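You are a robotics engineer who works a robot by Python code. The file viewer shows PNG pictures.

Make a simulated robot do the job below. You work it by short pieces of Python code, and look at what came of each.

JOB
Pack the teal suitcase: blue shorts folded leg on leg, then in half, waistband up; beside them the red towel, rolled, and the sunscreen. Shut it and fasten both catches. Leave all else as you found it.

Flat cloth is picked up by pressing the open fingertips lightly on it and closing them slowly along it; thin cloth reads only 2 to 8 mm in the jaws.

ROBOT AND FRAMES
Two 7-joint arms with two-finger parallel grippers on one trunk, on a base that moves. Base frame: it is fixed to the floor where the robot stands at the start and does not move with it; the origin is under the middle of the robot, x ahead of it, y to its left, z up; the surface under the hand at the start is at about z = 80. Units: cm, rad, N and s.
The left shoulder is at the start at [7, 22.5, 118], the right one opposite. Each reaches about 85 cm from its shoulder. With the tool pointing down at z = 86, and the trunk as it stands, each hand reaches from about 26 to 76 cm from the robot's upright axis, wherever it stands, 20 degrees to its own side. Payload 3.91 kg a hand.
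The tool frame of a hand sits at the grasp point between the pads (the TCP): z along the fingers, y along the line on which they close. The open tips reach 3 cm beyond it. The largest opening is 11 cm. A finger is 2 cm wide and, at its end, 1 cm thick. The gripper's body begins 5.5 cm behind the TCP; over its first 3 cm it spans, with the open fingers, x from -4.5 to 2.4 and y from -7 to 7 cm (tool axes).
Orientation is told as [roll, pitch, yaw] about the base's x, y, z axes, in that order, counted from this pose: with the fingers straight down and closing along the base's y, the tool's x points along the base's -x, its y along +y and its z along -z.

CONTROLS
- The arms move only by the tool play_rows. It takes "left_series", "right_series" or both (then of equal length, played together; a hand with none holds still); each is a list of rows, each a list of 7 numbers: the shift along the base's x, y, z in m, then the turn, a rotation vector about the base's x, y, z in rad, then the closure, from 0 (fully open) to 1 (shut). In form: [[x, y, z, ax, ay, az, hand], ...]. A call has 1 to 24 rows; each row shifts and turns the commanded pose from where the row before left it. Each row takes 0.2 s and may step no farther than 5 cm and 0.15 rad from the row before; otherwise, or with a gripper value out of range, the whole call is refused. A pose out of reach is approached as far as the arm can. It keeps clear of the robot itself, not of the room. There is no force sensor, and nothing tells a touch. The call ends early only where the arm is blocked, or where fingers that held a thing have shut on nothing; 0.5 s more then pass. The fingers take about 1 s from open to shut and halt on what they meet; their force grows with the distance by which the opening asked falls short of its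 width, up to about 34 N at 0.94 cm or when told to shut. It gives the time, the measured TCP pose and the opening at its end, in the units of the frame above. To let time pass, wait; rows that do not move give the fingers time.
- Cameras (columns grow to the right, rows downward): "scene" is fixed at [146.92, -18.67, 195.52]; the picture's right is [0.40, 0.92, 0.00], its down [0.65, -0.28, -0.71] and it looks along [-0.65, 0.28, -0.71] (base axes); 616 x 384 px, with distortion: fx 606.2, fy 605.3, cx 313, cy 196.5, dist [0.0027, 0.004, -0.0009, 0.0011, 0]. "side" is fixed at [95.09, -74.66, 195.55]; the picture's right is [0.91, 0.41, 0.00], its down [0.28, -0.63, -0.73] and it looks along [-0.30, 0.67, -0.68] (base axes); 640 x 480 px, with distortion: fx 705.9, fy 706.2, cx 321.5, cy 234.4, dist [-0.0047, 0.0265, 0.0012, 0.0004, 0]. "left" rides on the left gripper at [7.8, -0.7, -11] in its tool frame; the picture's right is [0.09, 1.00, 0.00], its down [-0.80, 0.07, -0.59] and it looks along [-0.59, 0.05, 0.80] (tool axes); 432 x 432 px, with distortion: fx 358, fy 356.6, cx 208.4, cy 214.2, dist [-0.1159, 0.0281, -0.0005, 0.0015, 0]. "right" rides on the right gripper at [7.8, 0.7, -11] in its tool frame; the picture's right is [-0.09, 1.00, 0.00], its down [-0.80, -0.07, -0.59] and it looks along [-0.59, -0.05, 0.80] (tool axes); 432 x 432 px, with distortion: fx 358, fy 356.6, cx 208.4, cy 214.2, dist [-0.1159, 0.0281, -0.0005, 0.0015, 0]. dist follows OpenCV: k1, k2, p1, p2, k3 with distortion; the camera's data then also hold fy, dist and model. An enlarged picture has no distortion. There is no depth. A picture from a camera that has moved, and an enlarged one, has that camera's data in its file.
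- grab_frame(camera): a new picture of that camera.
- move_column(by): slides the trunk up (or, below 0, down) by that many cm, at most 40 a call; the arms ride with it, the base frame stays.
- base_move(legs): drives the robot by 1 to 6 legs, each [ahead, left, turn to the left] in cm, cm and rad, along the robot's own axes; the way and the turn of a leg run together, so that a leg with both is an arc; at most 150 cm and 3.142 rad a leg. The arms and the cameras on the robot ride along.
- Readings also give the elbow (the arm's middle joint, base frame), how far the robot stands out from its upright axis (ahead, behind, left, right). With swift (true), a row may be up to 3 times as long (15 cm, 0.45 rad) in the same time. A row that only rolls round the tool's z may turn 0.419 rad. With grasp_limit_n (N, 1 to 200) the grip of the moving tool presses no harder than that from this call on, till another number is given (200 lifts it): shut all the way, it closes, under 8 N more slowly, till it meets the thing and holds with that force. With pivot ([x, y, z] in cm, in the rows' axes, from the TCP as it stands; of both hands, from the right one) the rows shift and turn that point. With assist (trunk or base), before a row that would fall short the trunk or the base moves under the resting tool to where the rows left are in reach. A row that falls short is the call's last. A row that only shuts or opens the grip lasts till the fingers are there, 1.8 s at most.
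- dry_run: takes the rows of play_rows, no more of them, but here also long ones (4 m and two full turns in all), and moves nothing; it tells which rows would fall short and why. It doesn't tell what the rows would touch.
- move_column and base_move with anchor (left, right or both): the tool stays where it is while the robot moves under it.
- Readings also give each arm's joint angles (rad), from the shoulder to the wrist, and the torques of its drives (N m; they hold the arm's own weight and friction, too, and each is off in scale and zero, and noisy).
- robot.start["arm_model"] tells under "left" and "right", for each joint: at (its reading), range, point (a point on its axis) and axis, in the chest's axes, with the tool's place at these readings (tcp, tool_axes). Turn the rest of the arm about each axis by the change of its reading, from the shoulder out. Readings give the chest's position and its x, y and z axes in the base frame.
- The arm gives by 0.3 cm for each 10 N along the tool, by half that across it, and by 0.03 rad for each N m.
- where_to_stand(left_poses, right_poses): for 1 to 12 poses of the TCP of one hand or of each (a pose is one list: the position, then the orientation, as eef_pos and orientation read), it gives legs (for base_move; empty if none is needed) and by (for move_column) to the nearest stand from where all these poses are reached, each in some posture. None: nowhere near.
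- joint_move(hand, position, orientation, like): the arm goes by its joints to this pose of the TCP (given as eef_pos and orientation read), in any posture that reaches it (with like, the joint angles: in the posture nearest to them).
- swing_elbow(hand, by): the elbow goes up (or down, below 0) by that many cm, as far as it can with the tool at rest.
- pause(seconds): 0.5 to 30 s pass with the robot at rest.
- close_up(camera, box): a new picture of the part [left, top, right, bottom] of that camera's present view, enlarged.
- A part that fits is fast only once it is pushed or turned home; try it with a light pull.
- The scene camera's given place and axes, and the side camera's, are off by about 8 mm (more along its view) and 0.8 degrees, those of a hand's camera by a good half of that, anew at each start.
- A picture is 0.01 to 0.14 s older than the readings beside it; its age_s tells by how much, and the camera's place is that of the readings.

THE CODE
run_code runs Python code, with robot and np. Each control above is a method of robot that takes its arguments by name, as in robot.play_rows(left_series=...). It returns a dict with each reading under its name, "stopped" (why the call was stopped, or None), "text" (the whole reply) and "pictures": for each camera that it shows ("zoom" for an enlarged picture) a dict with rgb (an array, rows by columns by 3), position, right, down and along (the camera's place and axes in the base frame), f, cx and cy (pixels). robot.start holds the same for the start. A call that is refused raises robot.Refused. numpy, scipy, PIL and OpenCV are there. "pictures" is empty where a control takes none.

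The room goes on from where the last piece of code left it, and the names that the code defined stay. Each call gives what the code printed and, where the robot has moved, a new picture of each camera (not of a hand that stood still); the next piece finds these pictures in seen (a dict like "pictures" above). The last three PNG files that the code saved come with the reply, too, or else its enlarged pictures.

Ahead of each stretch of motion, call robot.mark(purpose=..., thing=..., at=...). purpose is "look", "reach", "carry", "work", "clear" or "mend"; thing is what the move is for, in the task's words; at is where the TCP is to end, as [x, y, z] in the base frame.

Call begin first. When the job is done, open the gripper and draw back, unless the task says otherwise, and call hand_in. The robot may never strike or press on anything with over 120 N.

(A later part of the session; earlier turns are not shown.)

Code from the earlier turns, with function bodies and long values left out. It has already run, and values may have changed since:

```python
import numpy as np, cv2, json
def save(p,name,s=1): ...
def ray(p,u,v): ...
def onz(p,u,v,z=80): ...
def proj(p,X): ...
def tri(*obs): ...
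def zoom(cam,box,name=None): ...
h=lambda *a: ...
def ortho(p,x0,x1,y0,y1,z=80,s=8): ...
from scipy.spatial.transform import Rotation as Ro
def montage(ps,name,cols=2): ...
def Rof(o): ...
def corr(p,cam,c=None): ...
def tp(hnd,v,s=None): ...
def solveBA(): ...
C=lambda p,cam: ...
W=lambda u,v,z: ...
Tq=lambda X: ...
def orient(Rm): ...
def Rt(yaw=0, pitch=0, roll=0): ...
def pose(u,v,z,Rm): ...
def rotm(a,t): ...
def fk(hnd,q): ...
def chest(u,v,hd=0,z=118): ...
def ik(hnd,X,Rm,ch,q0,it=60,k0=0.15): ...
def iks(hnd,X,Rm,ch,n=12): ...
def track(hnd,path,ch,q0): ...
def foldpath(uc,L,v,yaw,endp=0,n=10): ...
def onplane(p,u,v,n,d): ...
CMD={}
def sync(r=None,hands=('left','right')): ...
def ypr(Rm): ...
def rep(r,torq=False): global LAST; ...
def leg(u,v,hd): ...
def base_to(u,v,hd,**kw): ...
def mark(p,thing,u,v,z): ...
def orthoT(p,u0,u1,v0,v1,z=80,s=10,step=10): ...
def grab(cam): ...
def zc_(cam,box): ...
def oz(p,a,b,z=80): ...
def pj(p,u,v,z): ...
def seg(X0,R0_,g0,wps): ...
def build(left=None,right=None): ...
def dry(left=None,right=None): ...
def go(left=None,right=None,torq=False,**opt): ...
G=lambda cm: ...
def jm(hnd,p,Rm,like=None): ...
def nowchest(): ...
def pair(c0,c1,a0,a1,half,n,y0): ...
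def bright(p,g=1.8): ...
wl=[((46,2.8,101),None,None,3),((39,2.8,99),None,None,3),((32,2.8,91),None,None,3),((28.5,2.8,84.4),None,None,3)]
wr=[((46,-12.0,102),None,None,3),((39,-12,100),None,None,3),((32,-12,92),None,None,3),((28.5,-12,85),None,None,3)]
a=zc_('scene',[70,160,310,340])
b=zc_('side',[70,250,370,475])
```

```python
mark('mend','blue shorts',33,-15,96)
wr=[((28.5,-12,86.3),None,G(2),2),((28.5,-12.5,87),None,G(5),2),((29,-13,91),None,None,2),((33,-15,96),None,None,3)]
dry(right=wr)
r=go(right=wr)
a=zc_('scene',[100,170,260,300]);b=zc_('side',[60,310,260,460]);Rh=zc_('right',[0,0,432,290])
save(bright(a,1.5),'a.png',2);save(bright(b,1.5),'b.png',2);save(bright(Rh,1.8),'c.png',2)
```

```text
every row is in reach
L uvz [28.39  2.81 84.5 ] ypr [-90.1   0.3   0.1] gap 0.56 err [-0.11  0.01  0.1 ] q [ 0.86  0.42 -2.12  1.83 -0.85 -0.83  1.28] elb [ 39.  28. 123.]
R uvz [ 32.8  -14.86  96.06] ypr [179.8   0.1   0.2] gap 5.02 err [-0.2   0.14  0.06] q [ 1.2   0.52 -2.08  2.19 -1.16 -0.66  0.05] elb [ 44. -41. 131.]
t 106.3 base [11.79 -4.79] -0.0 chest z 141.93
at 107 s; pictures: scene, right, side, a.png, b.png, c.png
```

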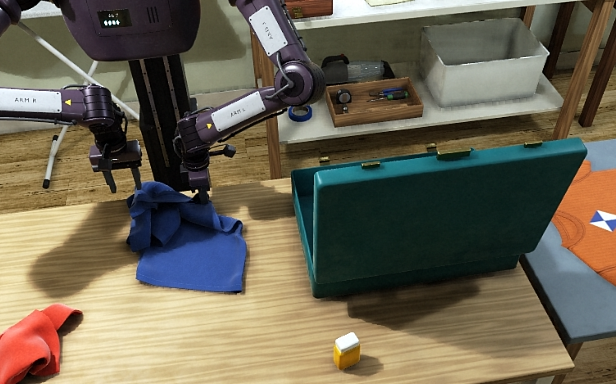

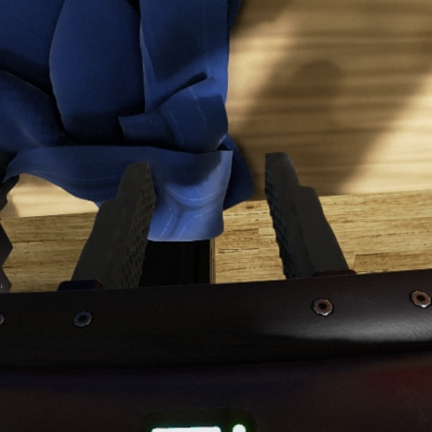

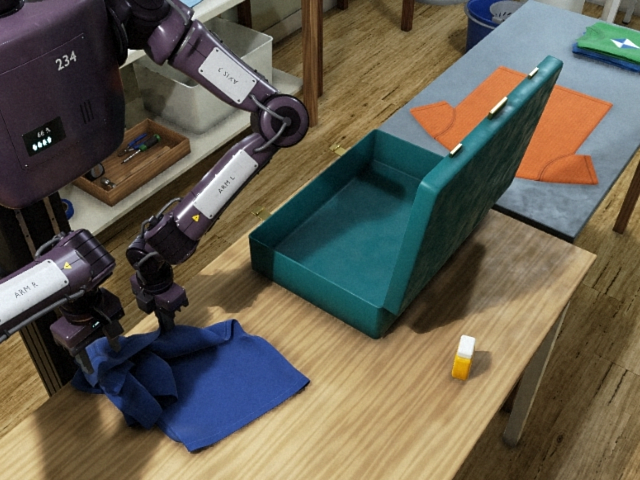

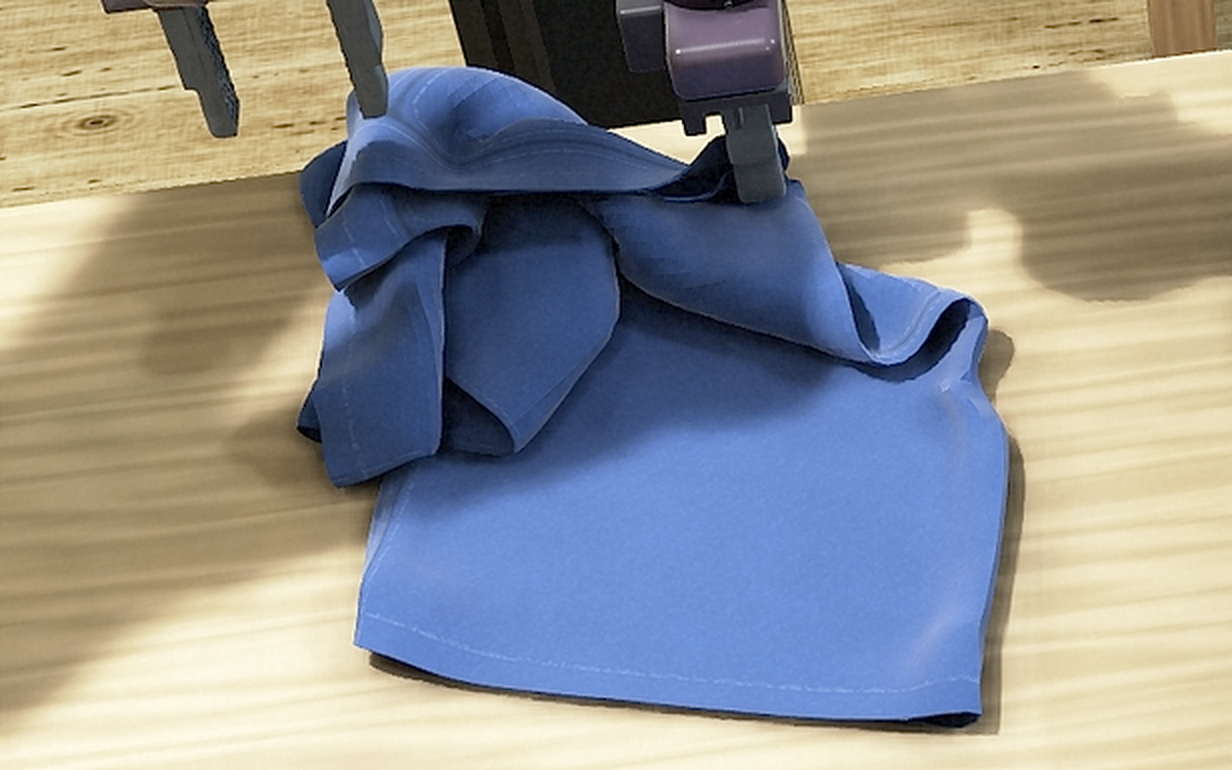

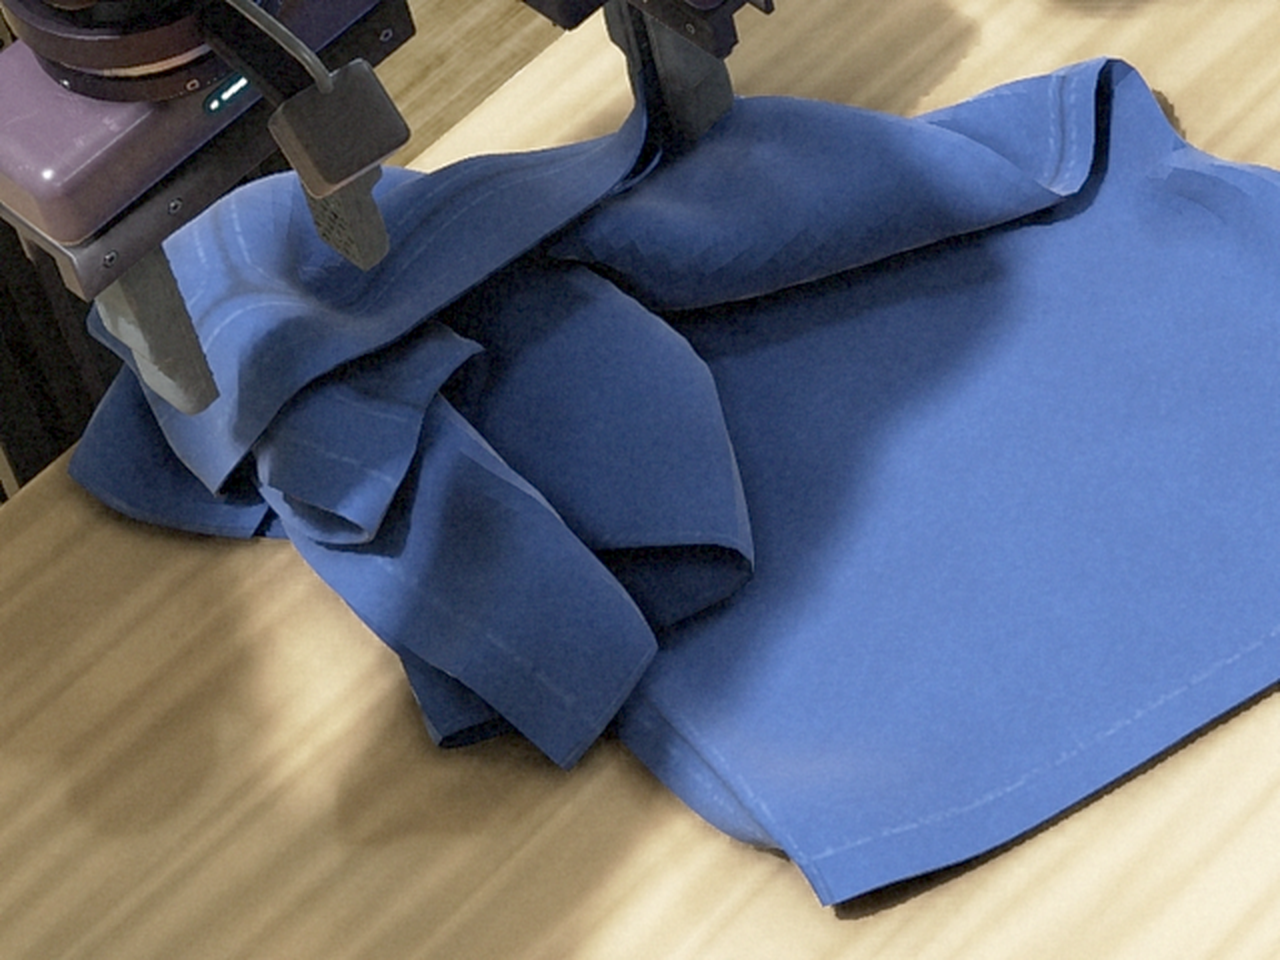

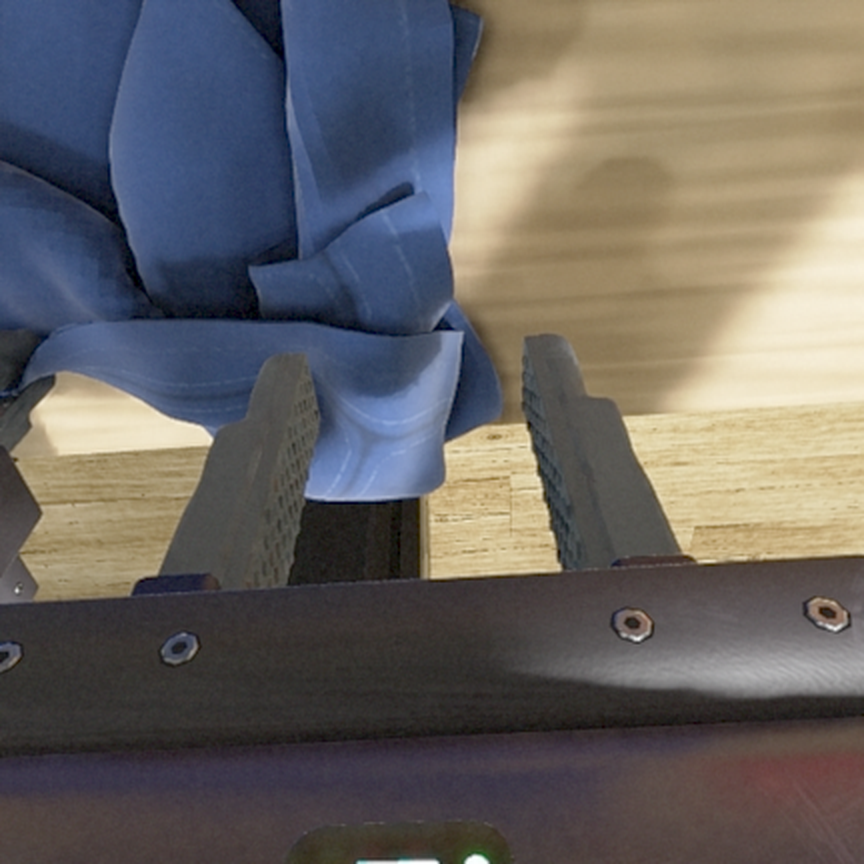

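```python
def T3(*o):
    X,e=tri(*[(p,x/s,y/s) for p,x,y,s in o]);return Tq(X),e
print('tip',T3((a,338,290,2),(b,372,540,2),(Rh,428,193,2)))
print('left end',T3((a,487,203,2),(b,482,346,2),(Rh,250,267,2)))
print('seam pt',T3((a,412,238,2),(b,425,410,2),(Rh,328,252,2)))
print('band edge',T3((a,325,222,2),(b,217,495,2),(Rh,462,332,2)))
print('right edge',T3((a,315,240,2),(b,262,470,2),(Rh,452,290,2)))
print('hem corner',T3((a,338,487,2),(b,570,768,2)))
```

```text
tip (array([ 34.46, -15.21,  83.94]), [0.07, 0.16, 0.16])
left end (array([32.69, -8.89, 85.49]), [0.61, 0.3, 0.33])
seam pt (array([ 33.26, -11.76,  85.35]), [0.11, 0.19, 0.17])
band edge (array([ 28.48, -16.27,  82.38]), [0.13, 0.12, 0.17])
right edge (array([ 31.22, -15.96,  84.69]), [0.64, 0.56, 0.09])
hem corner (array([ 42.59, -15.73,  80.35]), [0.05, 0.05])
at 107 s; pictures: none, as the robot has not moved
```

```python
wl=[((31,1.5,95),None,None,4),((42,0,116),Rt(270,-10),None,7),((50,0,135),Rt(270,-20),None,7)]
wr=[((36,-28,102),None,None,5),((40,-34,104),Rt(150),None,13)]
dry(left=wl,right=wr)
```

```text
every row is in reach
at 109 s; pictures: scene, side
```

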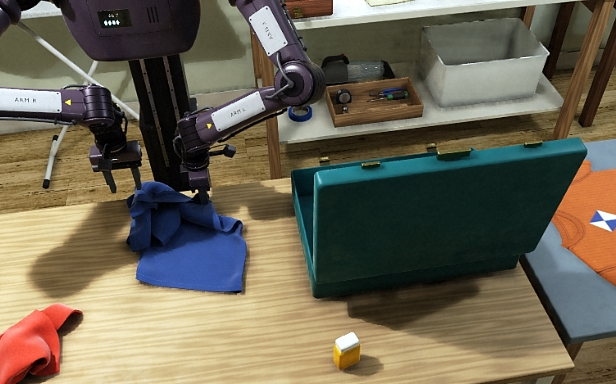

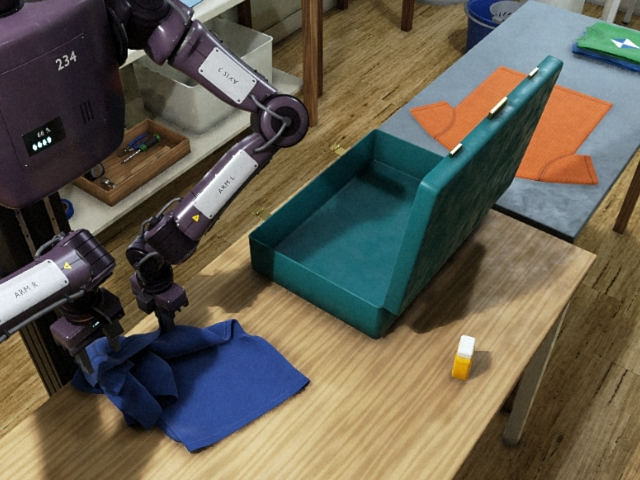

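```python
wr=[((36,-28,102),Rt(150),None,5),((42,-32,104),Rt(90,0,20),G(6),13)]
dry(left=wl,right=wr)
mark('mend','blue shorts',50,0,135)
r=go(left=wl,right=wr)
a=zc_('scene',[60,70,300,320]);b=zc_('side',[100,140,380,460])
save(bright(a,1.6),'a.png',2);save(bright(b,1.6),'b.png',2)
```

```text
every row is in reach
L uvz [ 49.91   0.13 135.04] ypr [-90.1 -19.7   0.1] gap 0.56 err [-0.09  0.13  0.04] q [ 2.54  0.44 -1.82  2.2  -1.25  0.47  1.77] elb [ 35.  29. 165.]
R uvz [ 41.72 -31.87 104.11] ypr [89.9 -0.3 19.9] gap 5.92 err [-0.28  0.13  0.11] q [ 1.46  1.55 -1.99  2.23 -0.94 -0.03  0.58] elb [ 21. -57. 141.]
t 116.0 base [11.78 -4.8 ] -0.0 chest z 141.95
at 116 s; pictures: scene, right, left, side, a.png, b.png
```

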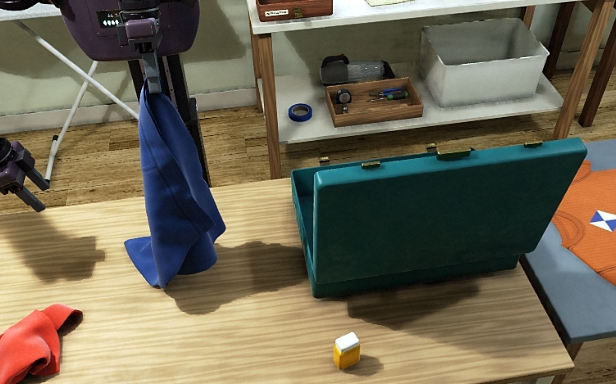

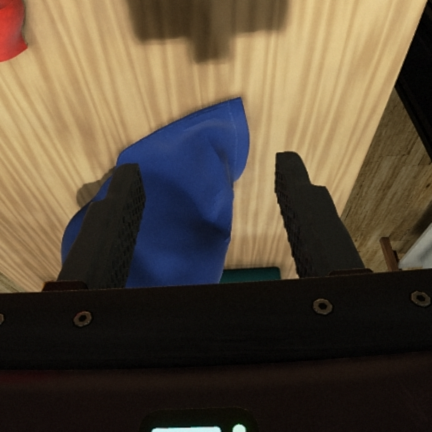

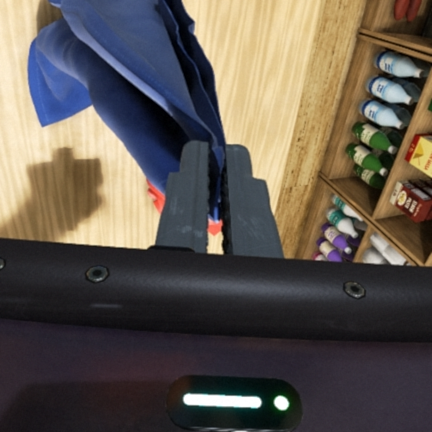

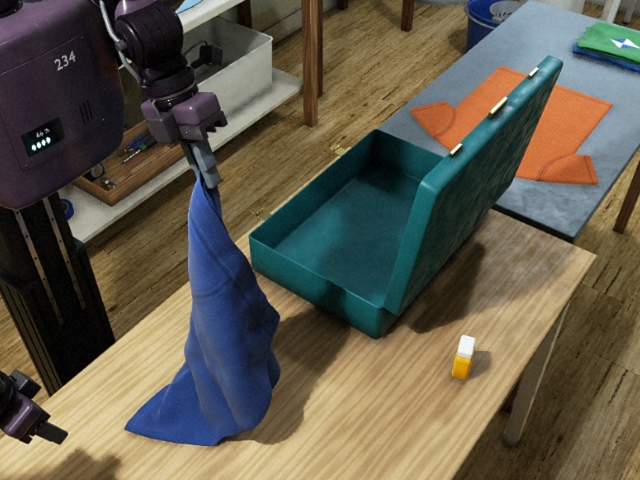

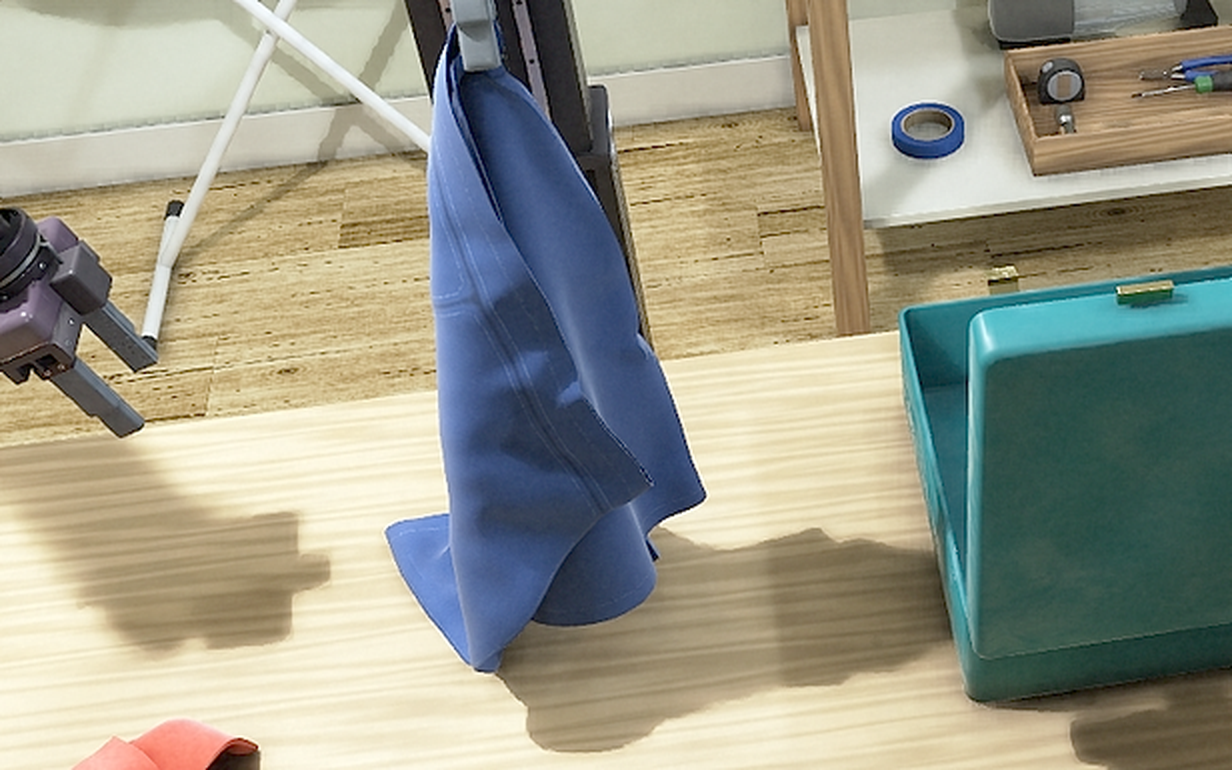

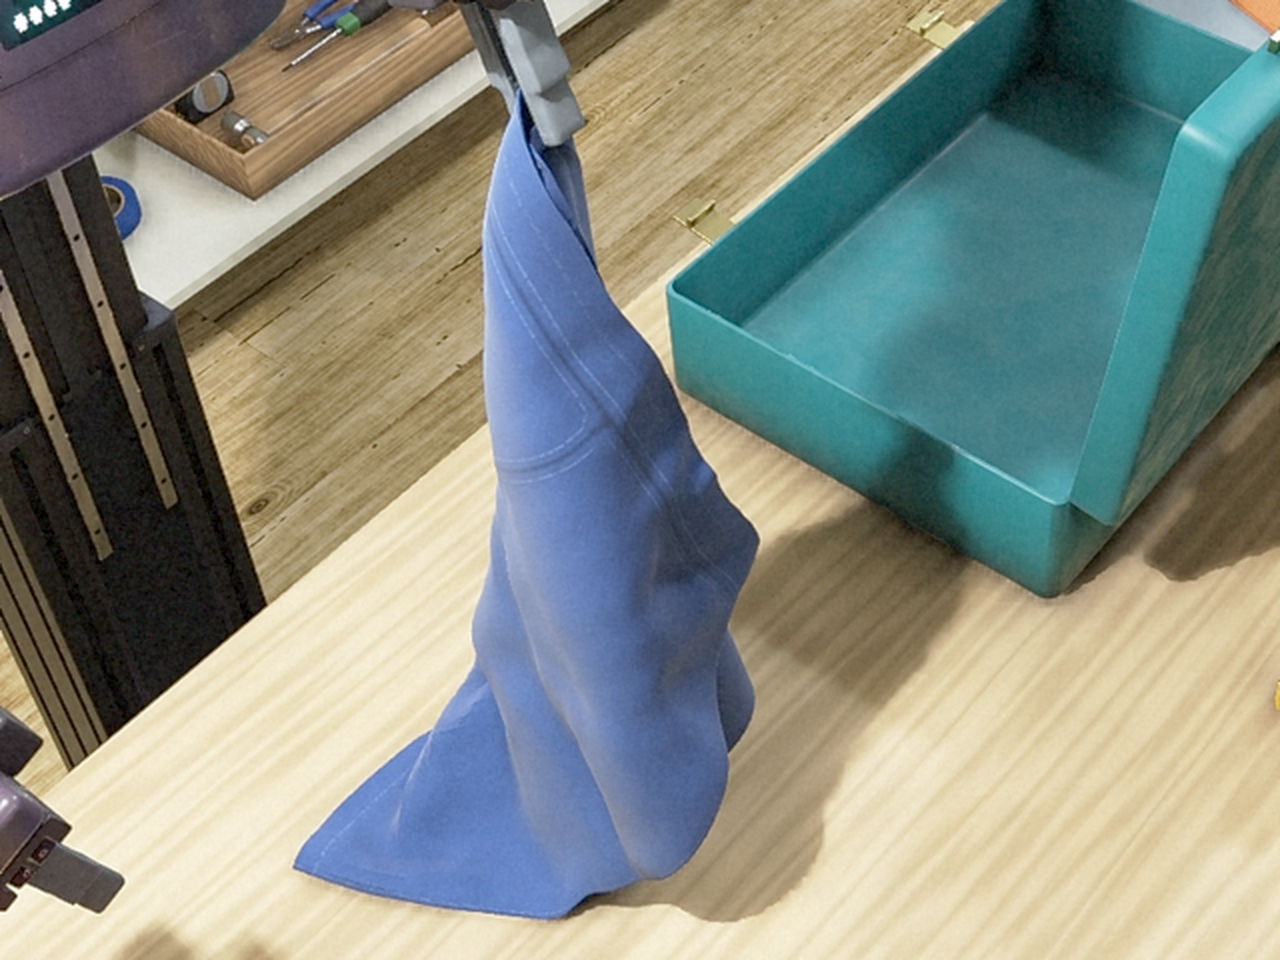

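```python
print('B tip',T3((a,652,484,2),(b,759,540,2)))
print('B seam',T3((a,608,512,2),(b,738,588,2)))
print('centre T',T3((a,478,308,2),(b,612,420,2)))
print('edge bump',T3((a,582,385,2),(b,716,475,2)))
print('hip',T3((a,488,670,2),(b,655,880,2)),T3((a,488,670,2),(b,565,915,2)))
print('hem out',T3((a,386,530,2),(b,294,866,2)))
```

```text
B tip (array([ 57.22,   5.7 , 101.2 ]), [0.23, 0.23])
B seam (array([ 58.28,   2.58, 100.44]), [0.46, 0.46])
centre T (array([ 55.71,  -2.94, 117.81]), [0.26, 0.26])
edge bump (array([ 57.36,   2.27, 110.85]), [0.32, 0.32])
hip (array([60.04, -8.35, 86.75]), [0.02, 0.02]) (array([ 53.39, -10.03,  78.39]), [0.0, 0.0])
hem out (array([ 38.66, -18.13,  80.21]), [0.02, 0.02])
at 116 s; pictures: none, as the robot has not moved
```

```python
wl=[((51,2,140),Rt(215,-20),None,7),((52,4,144),Rt(160,-20),None,7),((52,5,144),Rt(100,-20),None,8)]
dry(left=wl)
mark('mend','blue shorts',52,5,144)
r=go(left=wl)
a=zc_('scene',[60,40,300,300]);b=zc_('side',[100,110,380,460])
save(bright(a,1.6),'a.png',2);save(bright(b,1.6),'b.png',2)
```

```text
every row is in reach
L uvz [ 51.92   5.12 144.02] ypr [ 99.8 -20.2  -0. ] gap 0.56 err [-0.08  0.12  0.02] q [ 2.85  0.53 -2.01  2.07 -1.24  0.71 -1.48] elb [ 27.  31. 167.]
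R uvz [ 41.69 -31.88 104.1 ] ypr [89.9 -0.3 19.9] gap 5.92 err [-0.31  0.12  0.1 ] q [ 1.46  1.55 -1.99  2.23 -0.94 -0.03  0.58] elb [ 21. -57. 141.]
t 123.2 base [11.78 -4.8 ] -0.0 chest z 141.96
at 123 s; pictures: scene, left, side, a.png, b.png
```

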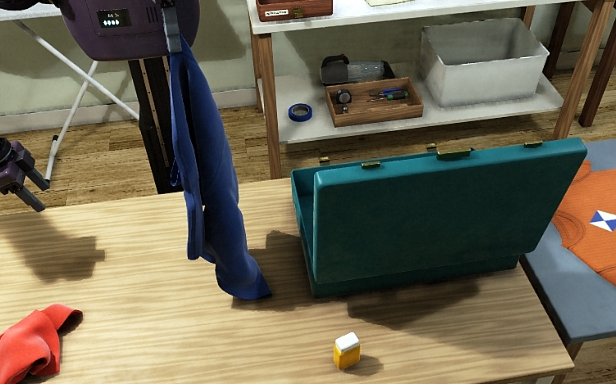

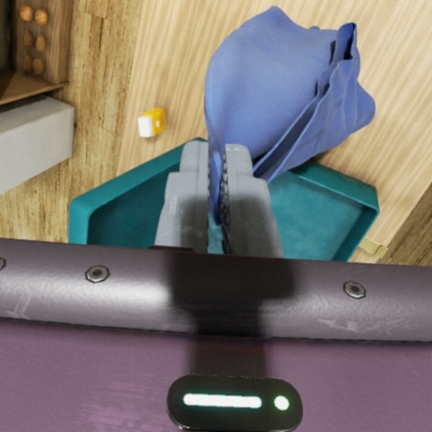

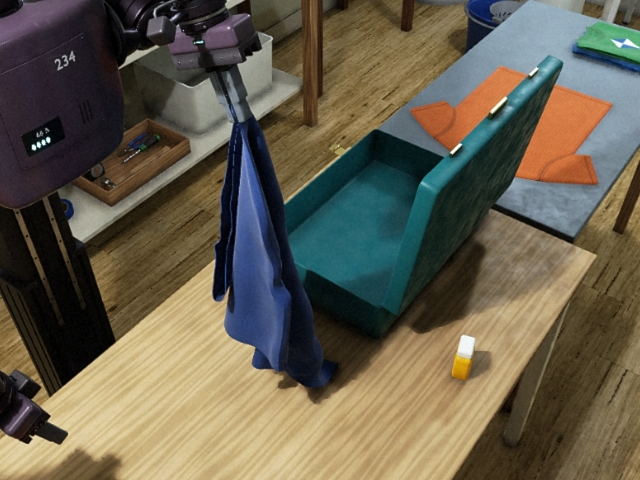

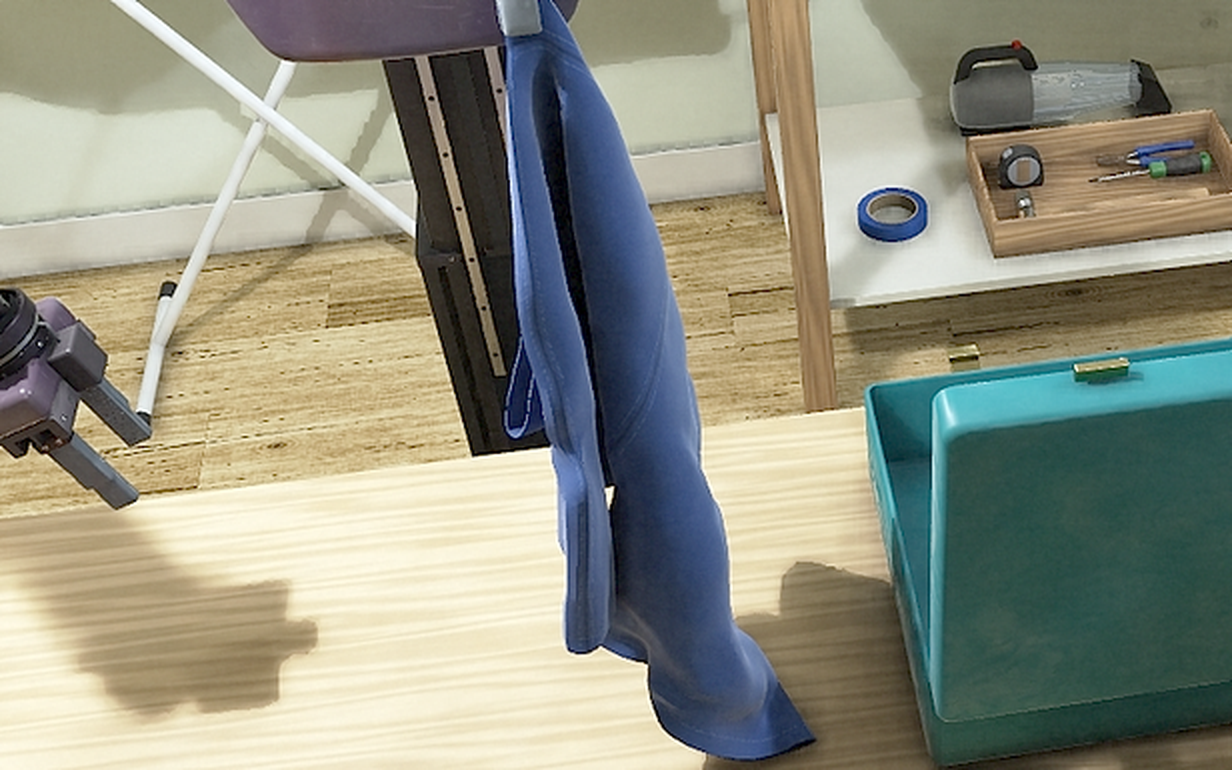

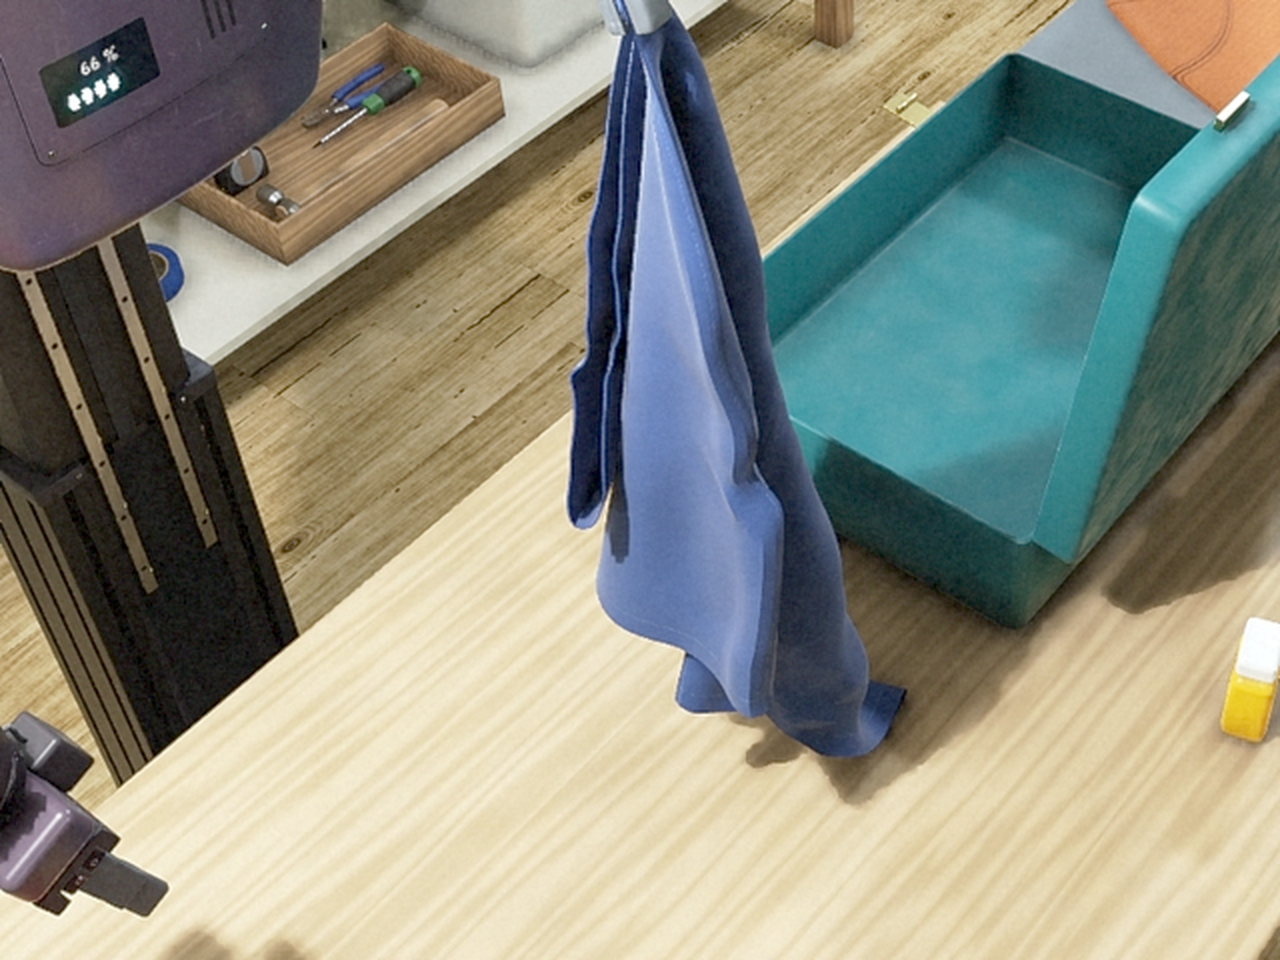

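```python
a2=zc_('scene',[150,130,230,210]);b2=zc_('side',[185,225,275,320]);l2=zc_('left',[230,0,400,170])
montage([bright(a2,2),bright(b2,2),bright(l2,1)],'m.png')
print(T3((a,517,437,2),(b,583,528,2),(C(seen['left'],'left'),350,24,1)))
```

```text
(array([ 49.83,  -0.89, 107.02]), [0.27, 0.14, 0.17])
at 125 s; pictures: m.png
```

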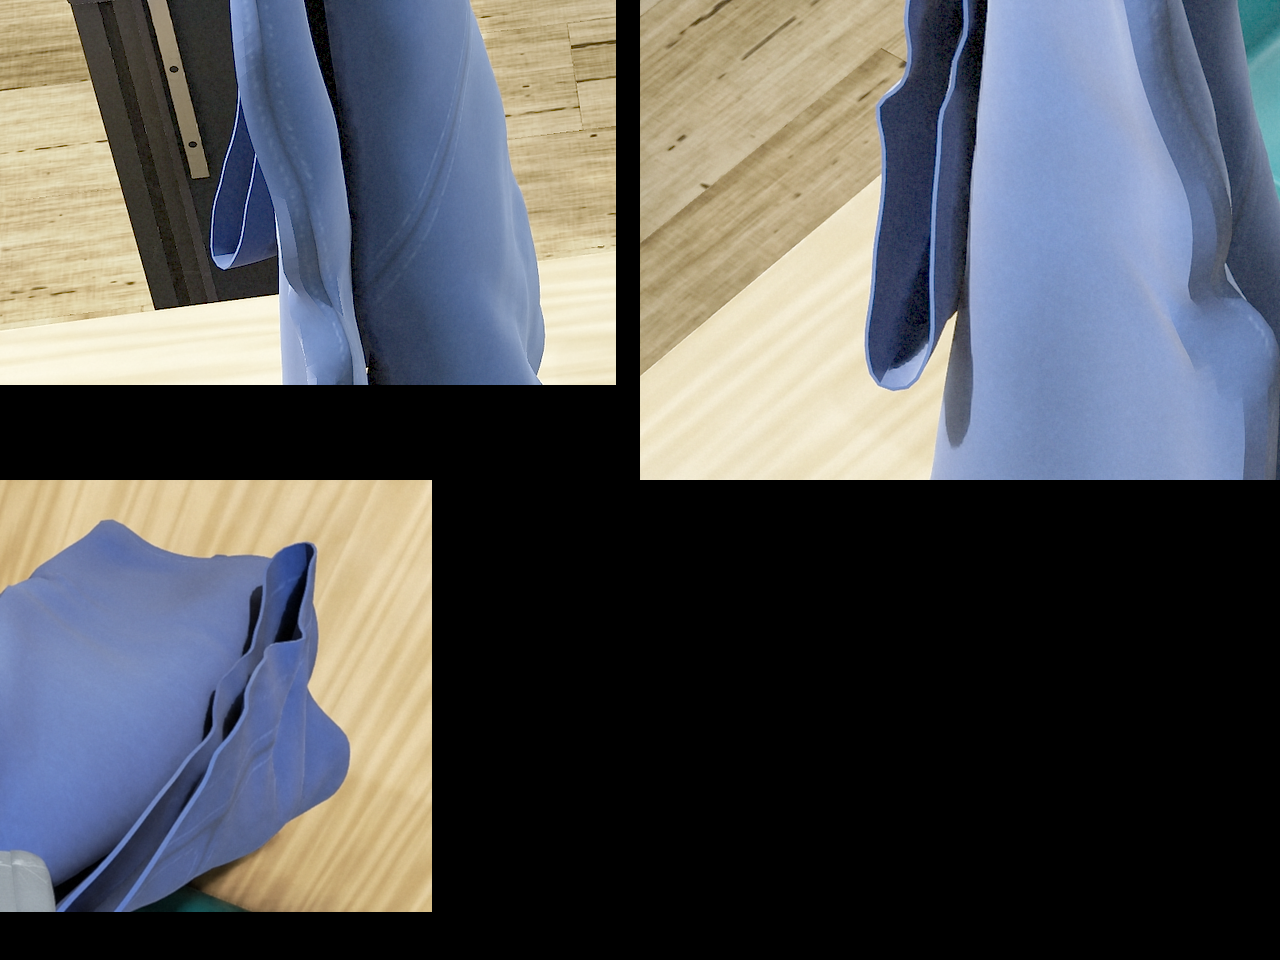

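```python
def linedir(p,a0,a1,q,b0,b1):
    n1=np.cross(ray(p,*a0)[1],ray(p,*a1)[1]);n2=np.cross(ray(q,*b0)[1],ray(q,*b1)[1]);d=np.cross(n1,n2);return Tq(d/np.linalg.norm(d))
print('tip',T3((a2,225,268,1),(b2,253,388,1),(l2,303,63,1)))
print('bump',T3((b2,238,105,1),(l2,266,167,1)))
print('seam dir',linedir(a2,(232,267),(277,257),b2,(285,368),(317,315)))
for z in (104,107,110): print('U edge',z,oz(l2,262,95,z),oz(l2,240,150,z+6),oz(l2,150,72,z-10))
def Rz_(zdir,ydir):
    z=W(*zdir);z/=np.linalg.norm(z);y=W(*ydir);y-=z*(y@z);y/=np.linalg.norm(y);return np.stack([np.cross(y,z),y,z],1)
print(Tq(CMD['right'][1][:,0]),Tq(CMD['right'][1][:,1]),Tq(CMD['right'][1][:,2]))
```

```text
tip (array([ 49.62,  -1.14, 107.33]), [0.07, 0.07, 0.05])
bump (array([ 48.94,   1.63, 117.99]), [0.71, 0.71])
seam dir [ 0.39 -0.89  0.23]
U edge 104 [ 50.76   0.78 104.  ] [ 50.62   2.82 110.  ] [57.92  2.11 94.  ]
U edge 107 [ 50.73   0.61 107.  ] [ 50.59   2.49 113.  ] [57.54  1.9  97.  ]
U edge 110 [ 50.7    0.44 110.  ] [ 50.56   2.16 116.  ] [ 57.16   1.7  100.  ]
[-0.   -0.94 -0.34] [-1.  0.  0.] [ 0.    0.34 -0.94]
at 125 s; pictures: none, as the robot has not moved
```

```python
RB=Rz_((-0.39,0.89,-0.24),(-0.92,-0.39,0))
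zB=Tq(RB[:,2]);gB=np.array([49.4,-0.3,109.7])
wr=[((gB-14*zB),RB,G(4.8),9),((gB-5*zB),RB,None,4)]
dry(right=wr+[(gB,None,None,3)])
mark('mend','blue shorts',*gB)
r=go(right=wr)
```

```text
every row is in reach
L uvz [ 51.96   5.25 143.96] ypr [100.  -20.1  -0.1] gap 0.56 err [-0.04  0.25 -0.04] q [ 2.85  0.53 -2.01  2.08 -1.24  0.71 -1.47] elb [ 27.  31. 168.]
R uvz [ 51.19  -4.57 110.96] ypr [95.6 22.7 74.8] gap 4.8 err [-0.16  0.17  0.06] q [ 1.17  0.76 -1.72  1.64 -0.48  0.87  0.66] elb [ 40. -47. 133.]
t 128.3 base [11.78 -4.8 ] -0.0 chest z 142.07
at 128 s; pictures: scene, right, side
```

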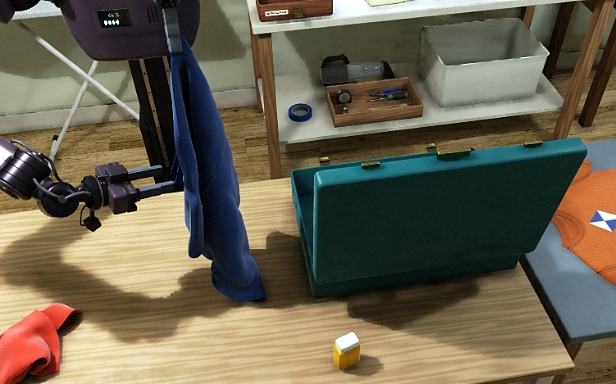

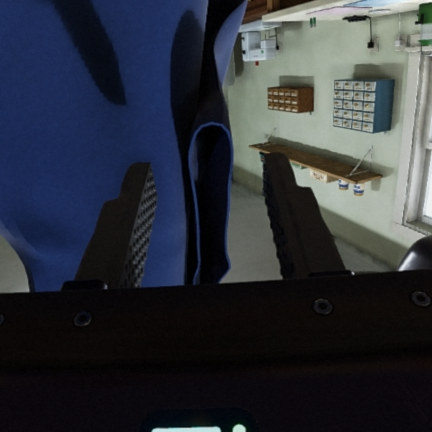

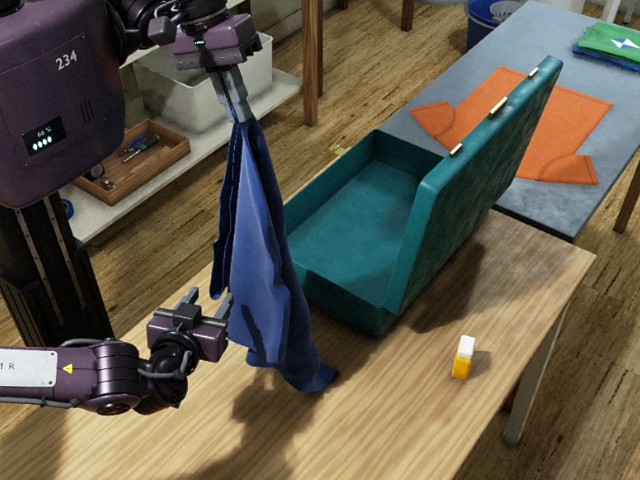

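```python
r=go(right=[(gB-3.5*zB,None,G(3.4),2),(gB,None,None,4)])
Rh=zc_('right',[80,20,350,290]);b2=zc_('side',[175,235,285,345]);l2=zc_('left',[230,0,400,170])
montage([bright(Rh,2),bright(b2,2),bright(l2,1.2)],'m.png')
```

```text
L uvz [ 51.93   5.27 143.97] ypr [100.  -20.2  -0.1] gap 0.56 err [-0.07  0.27 -0.03] q [ 2.85  0.53 -2.01  2.08 -1.24  0.71 -1.47] elb [ 27.  31. 168.]
R uvz [ 49.17  -0.15 109.81] ypr [95.6 22.7 75.3] gap 3.41 err [-0.23  0.15  0.11] q [ 1.11  0.68 -1.7   1.65 -0.45  0.77  0.68] elb [ 41. -44. 131.]
t 131.8 base [11.78 -4.8 ] -0.0 chest z 142.07
at 132 s; pictures: scene, right, side, m.png
```

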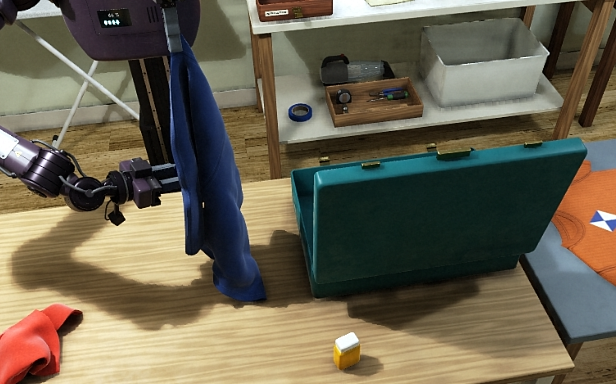

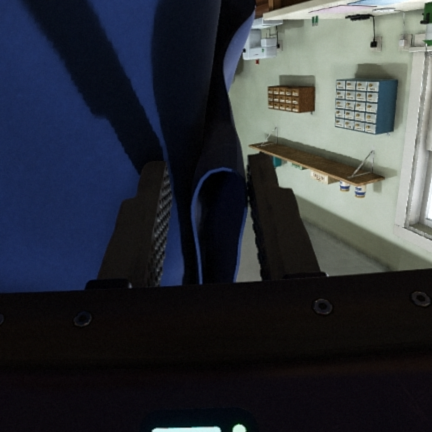

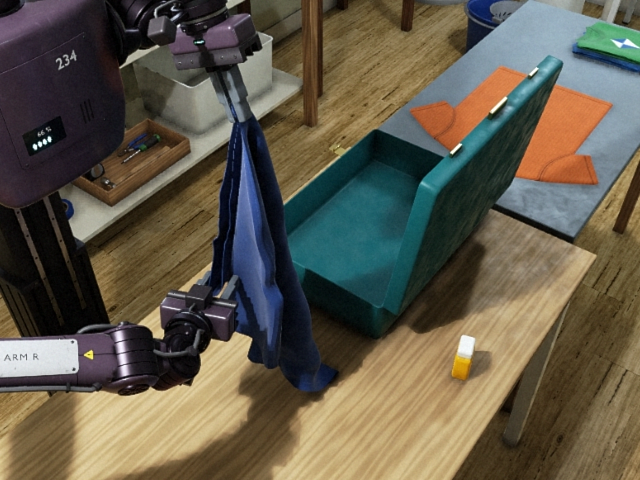

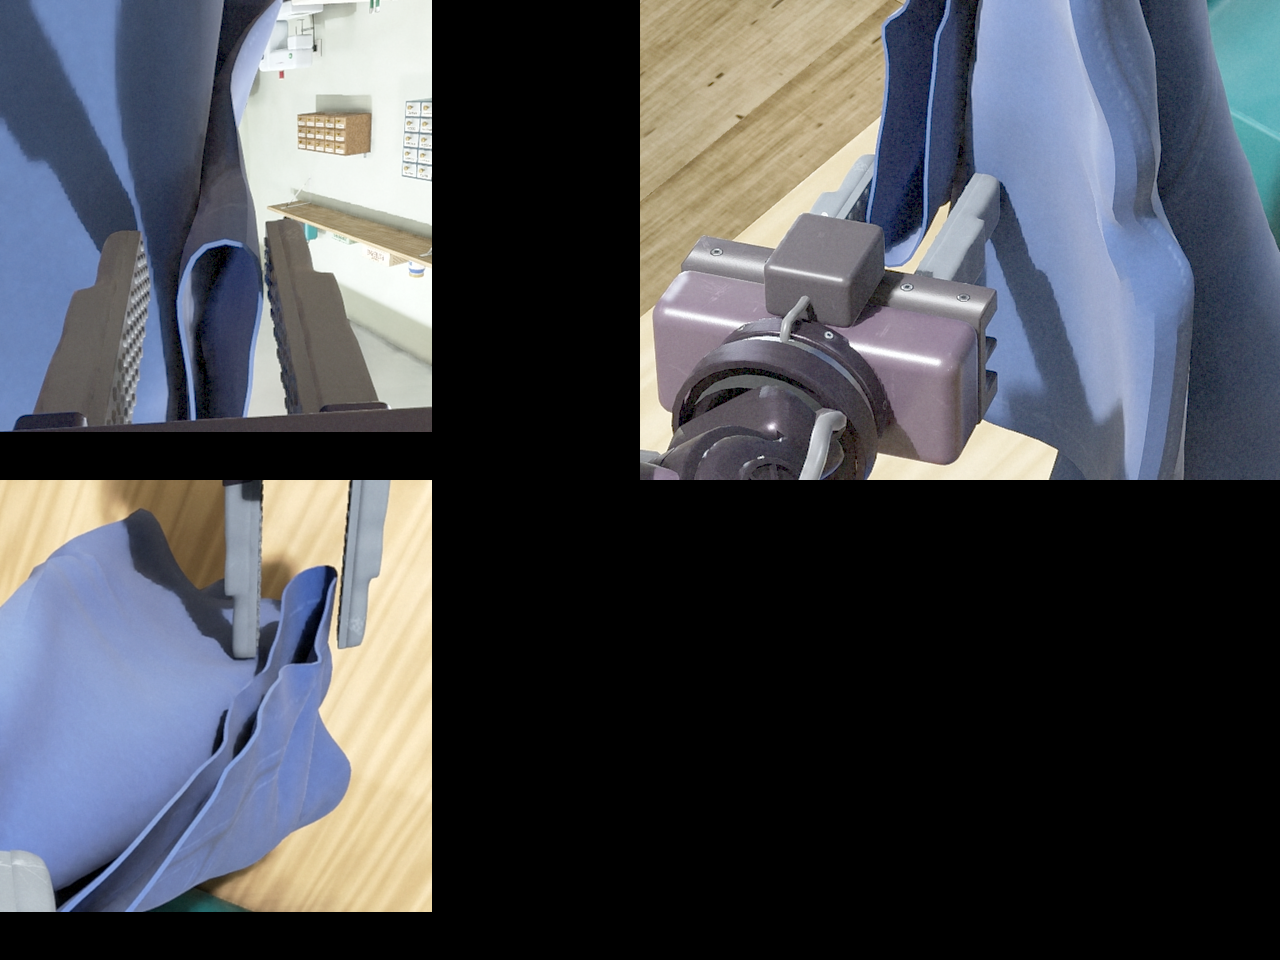

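```python
from scipy.spatial.transform import Slerp
mark('mend','blue shorts',*gB)
r=go(right=[(None,None,1,4),(None,None,1,2)])
def slerp(Ra,Rb,s): return Ro.from_rotvec(Ro.from_matrix(Rb@Ra.T).as_rotvec()*s).as_matrix()@Ra
def spread(n=22,pitch=-45):
    A0=Tq(CMD['left'][0]);B0=Tq(CMD['right'][0]);m0=(A0+B0)/2;m1=np.array([62,-6,137.]);d0=A0-B0;L0_=np.linalg.norm(d0);d0/=L0_
    wl=[];wr=[]
    for i in range(1,n+1):
        s=i/n;s2=.5*s+.5*s*s*(3-2*s)
        ax=np.cross(d0,[0,1,0]);an=np.arcsin(np.linalg.norm(ax));d=rotm(ax/np.linalg.norm(ax),an*s2)@d0
        Ln=L0_+(33.5-L0_)*min(1,s*2);m=m0+(m1-m0)*s2
        wl.append((m+d*Ln/2,Rt(100+170*s,-20+(pitch+20)*s),None,1));wr.append((m-d*Ln/2,slerp(RB,Rt(90,pitch),s2),None,1))
    return wl,wr
wl,wr=spread();dry(left=wl,right=wr)
```

```text
L uvz [ 51.93   5.27 143.97] ypr [100.  -20.2  -0.1] gap 0.56 err [-0.07  0.27 -0.03] q [ 2.85  0.53 -2.01  2.08 -1.24  0.71 -1.47] elb [ 27.  31. 168.]
R uvz [ 49.2   -0.22 109.82] ypr [95.7 22.8 75.2] gap 0.31 err [-0.2   0.08  0.12] q [ 1.11  0.68 -1.7   1.65 -0.45  0.77  0.68] elb [ 41. -45. 131.]
t 139.9 base [11.78 -4.8 ] -0.0 chest z 142.07
every row is in reach
at 140 s; pictures: scene, right, side
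```

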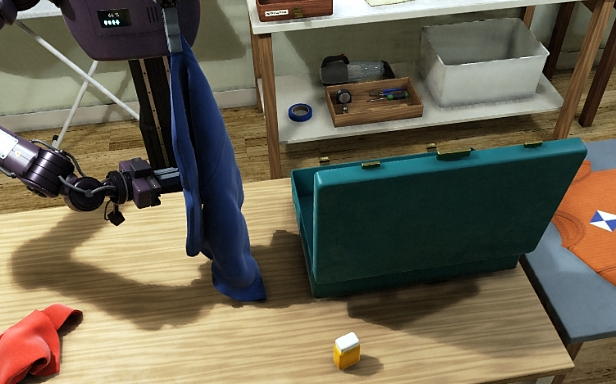

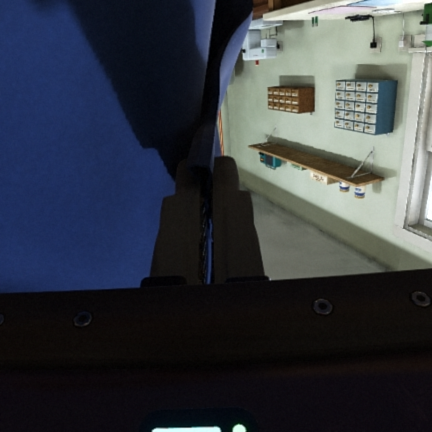

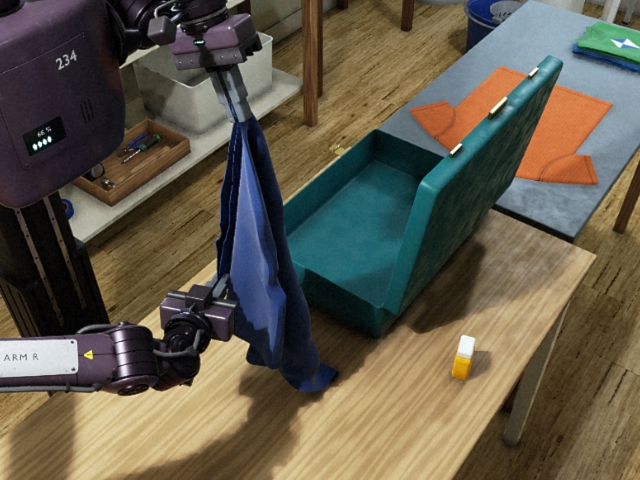

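```python
mark('mend','blue shorts',62,-22.7,137)
r=go(left=wl,right=wr)
```

```text
L uvz [ 61.92  10.91 136.93] ypr [-89.9 -44.8   0.5] gap 0.56 err [-0.08  0.16 -0.07] q [ 2.52  0.77 -2.04  2.23 -1.23 -0.12  1.42] elb [ 33.  37. 160.]
R uvz [ 61.79 -22.64 137.1 ] ypr [ 90.3 -45.2   0.2] gap 0.31 err [-0.21  0.11  0.1 ] q [ 2.24  0.92 -1.71  2.24 -1.43 -0.21  1.3 ] elb [ 35. -50. 154.]
t 145.4 base [11.78 -4.8 ] -0.0 chest z 142.01
at 145 s; pictures: scene, right, left, side
```

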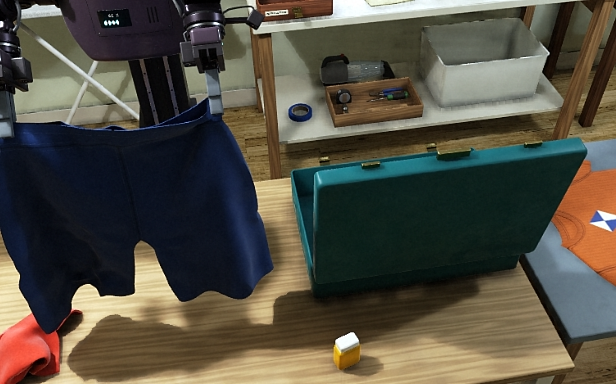

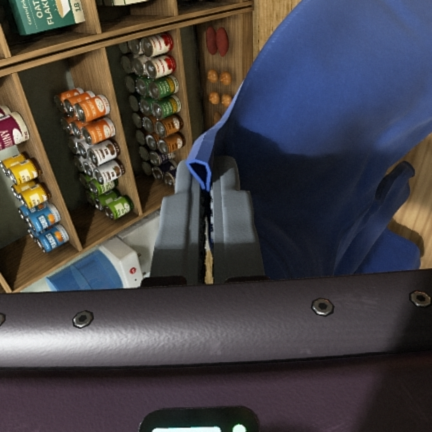

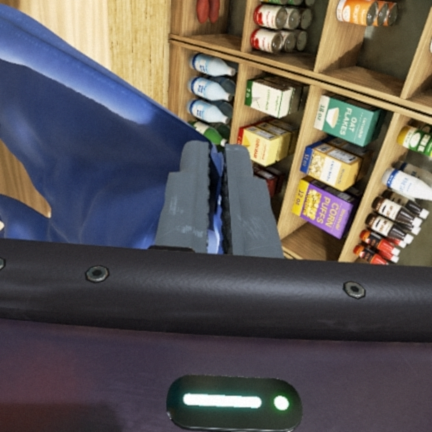

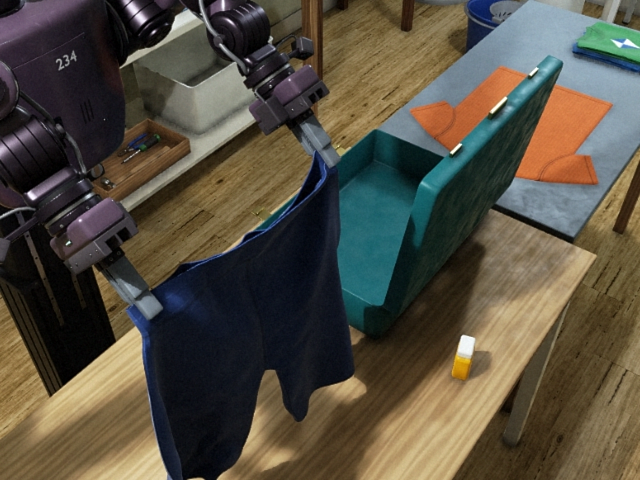

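```python
def laypath(off=0):
    pth=[(66,133,-55,3),(65,128.5,-58,2),(61,125,-60,2),(42,105,-68,7),(27,88,-78,6),(19,81.6,-85,4)]
    wl=[((u+off,11.3,z),Rt(270,p),None,n) for u,z,p,n in pth]
    wr=[((u+off-2*min(1,(66-u)/40),-23.3,z),Rt(90,p),None,n) for u,z,p,n in pth]
    return wl,wr
for u0 in (-10,-16,-22):
    wl,wr=laypath(11.8-u0);wl[0]=wl[0][:3]+(1,);wr[0]=wr[0][:3]+(1,);print(u0);dry(left=wl,right=wr)
```

```text
-10
every row is in reach
-16
every row is in reach
-22
left hand would fall short: row 1 (row 1: the arm is stretched; short by 0.5 cm and 0.0 rad; another posture of the arm reaches the last pose; with assist the robot looks for a place from which the rows are in reach)
at 148 s; pictures: scene, side
```

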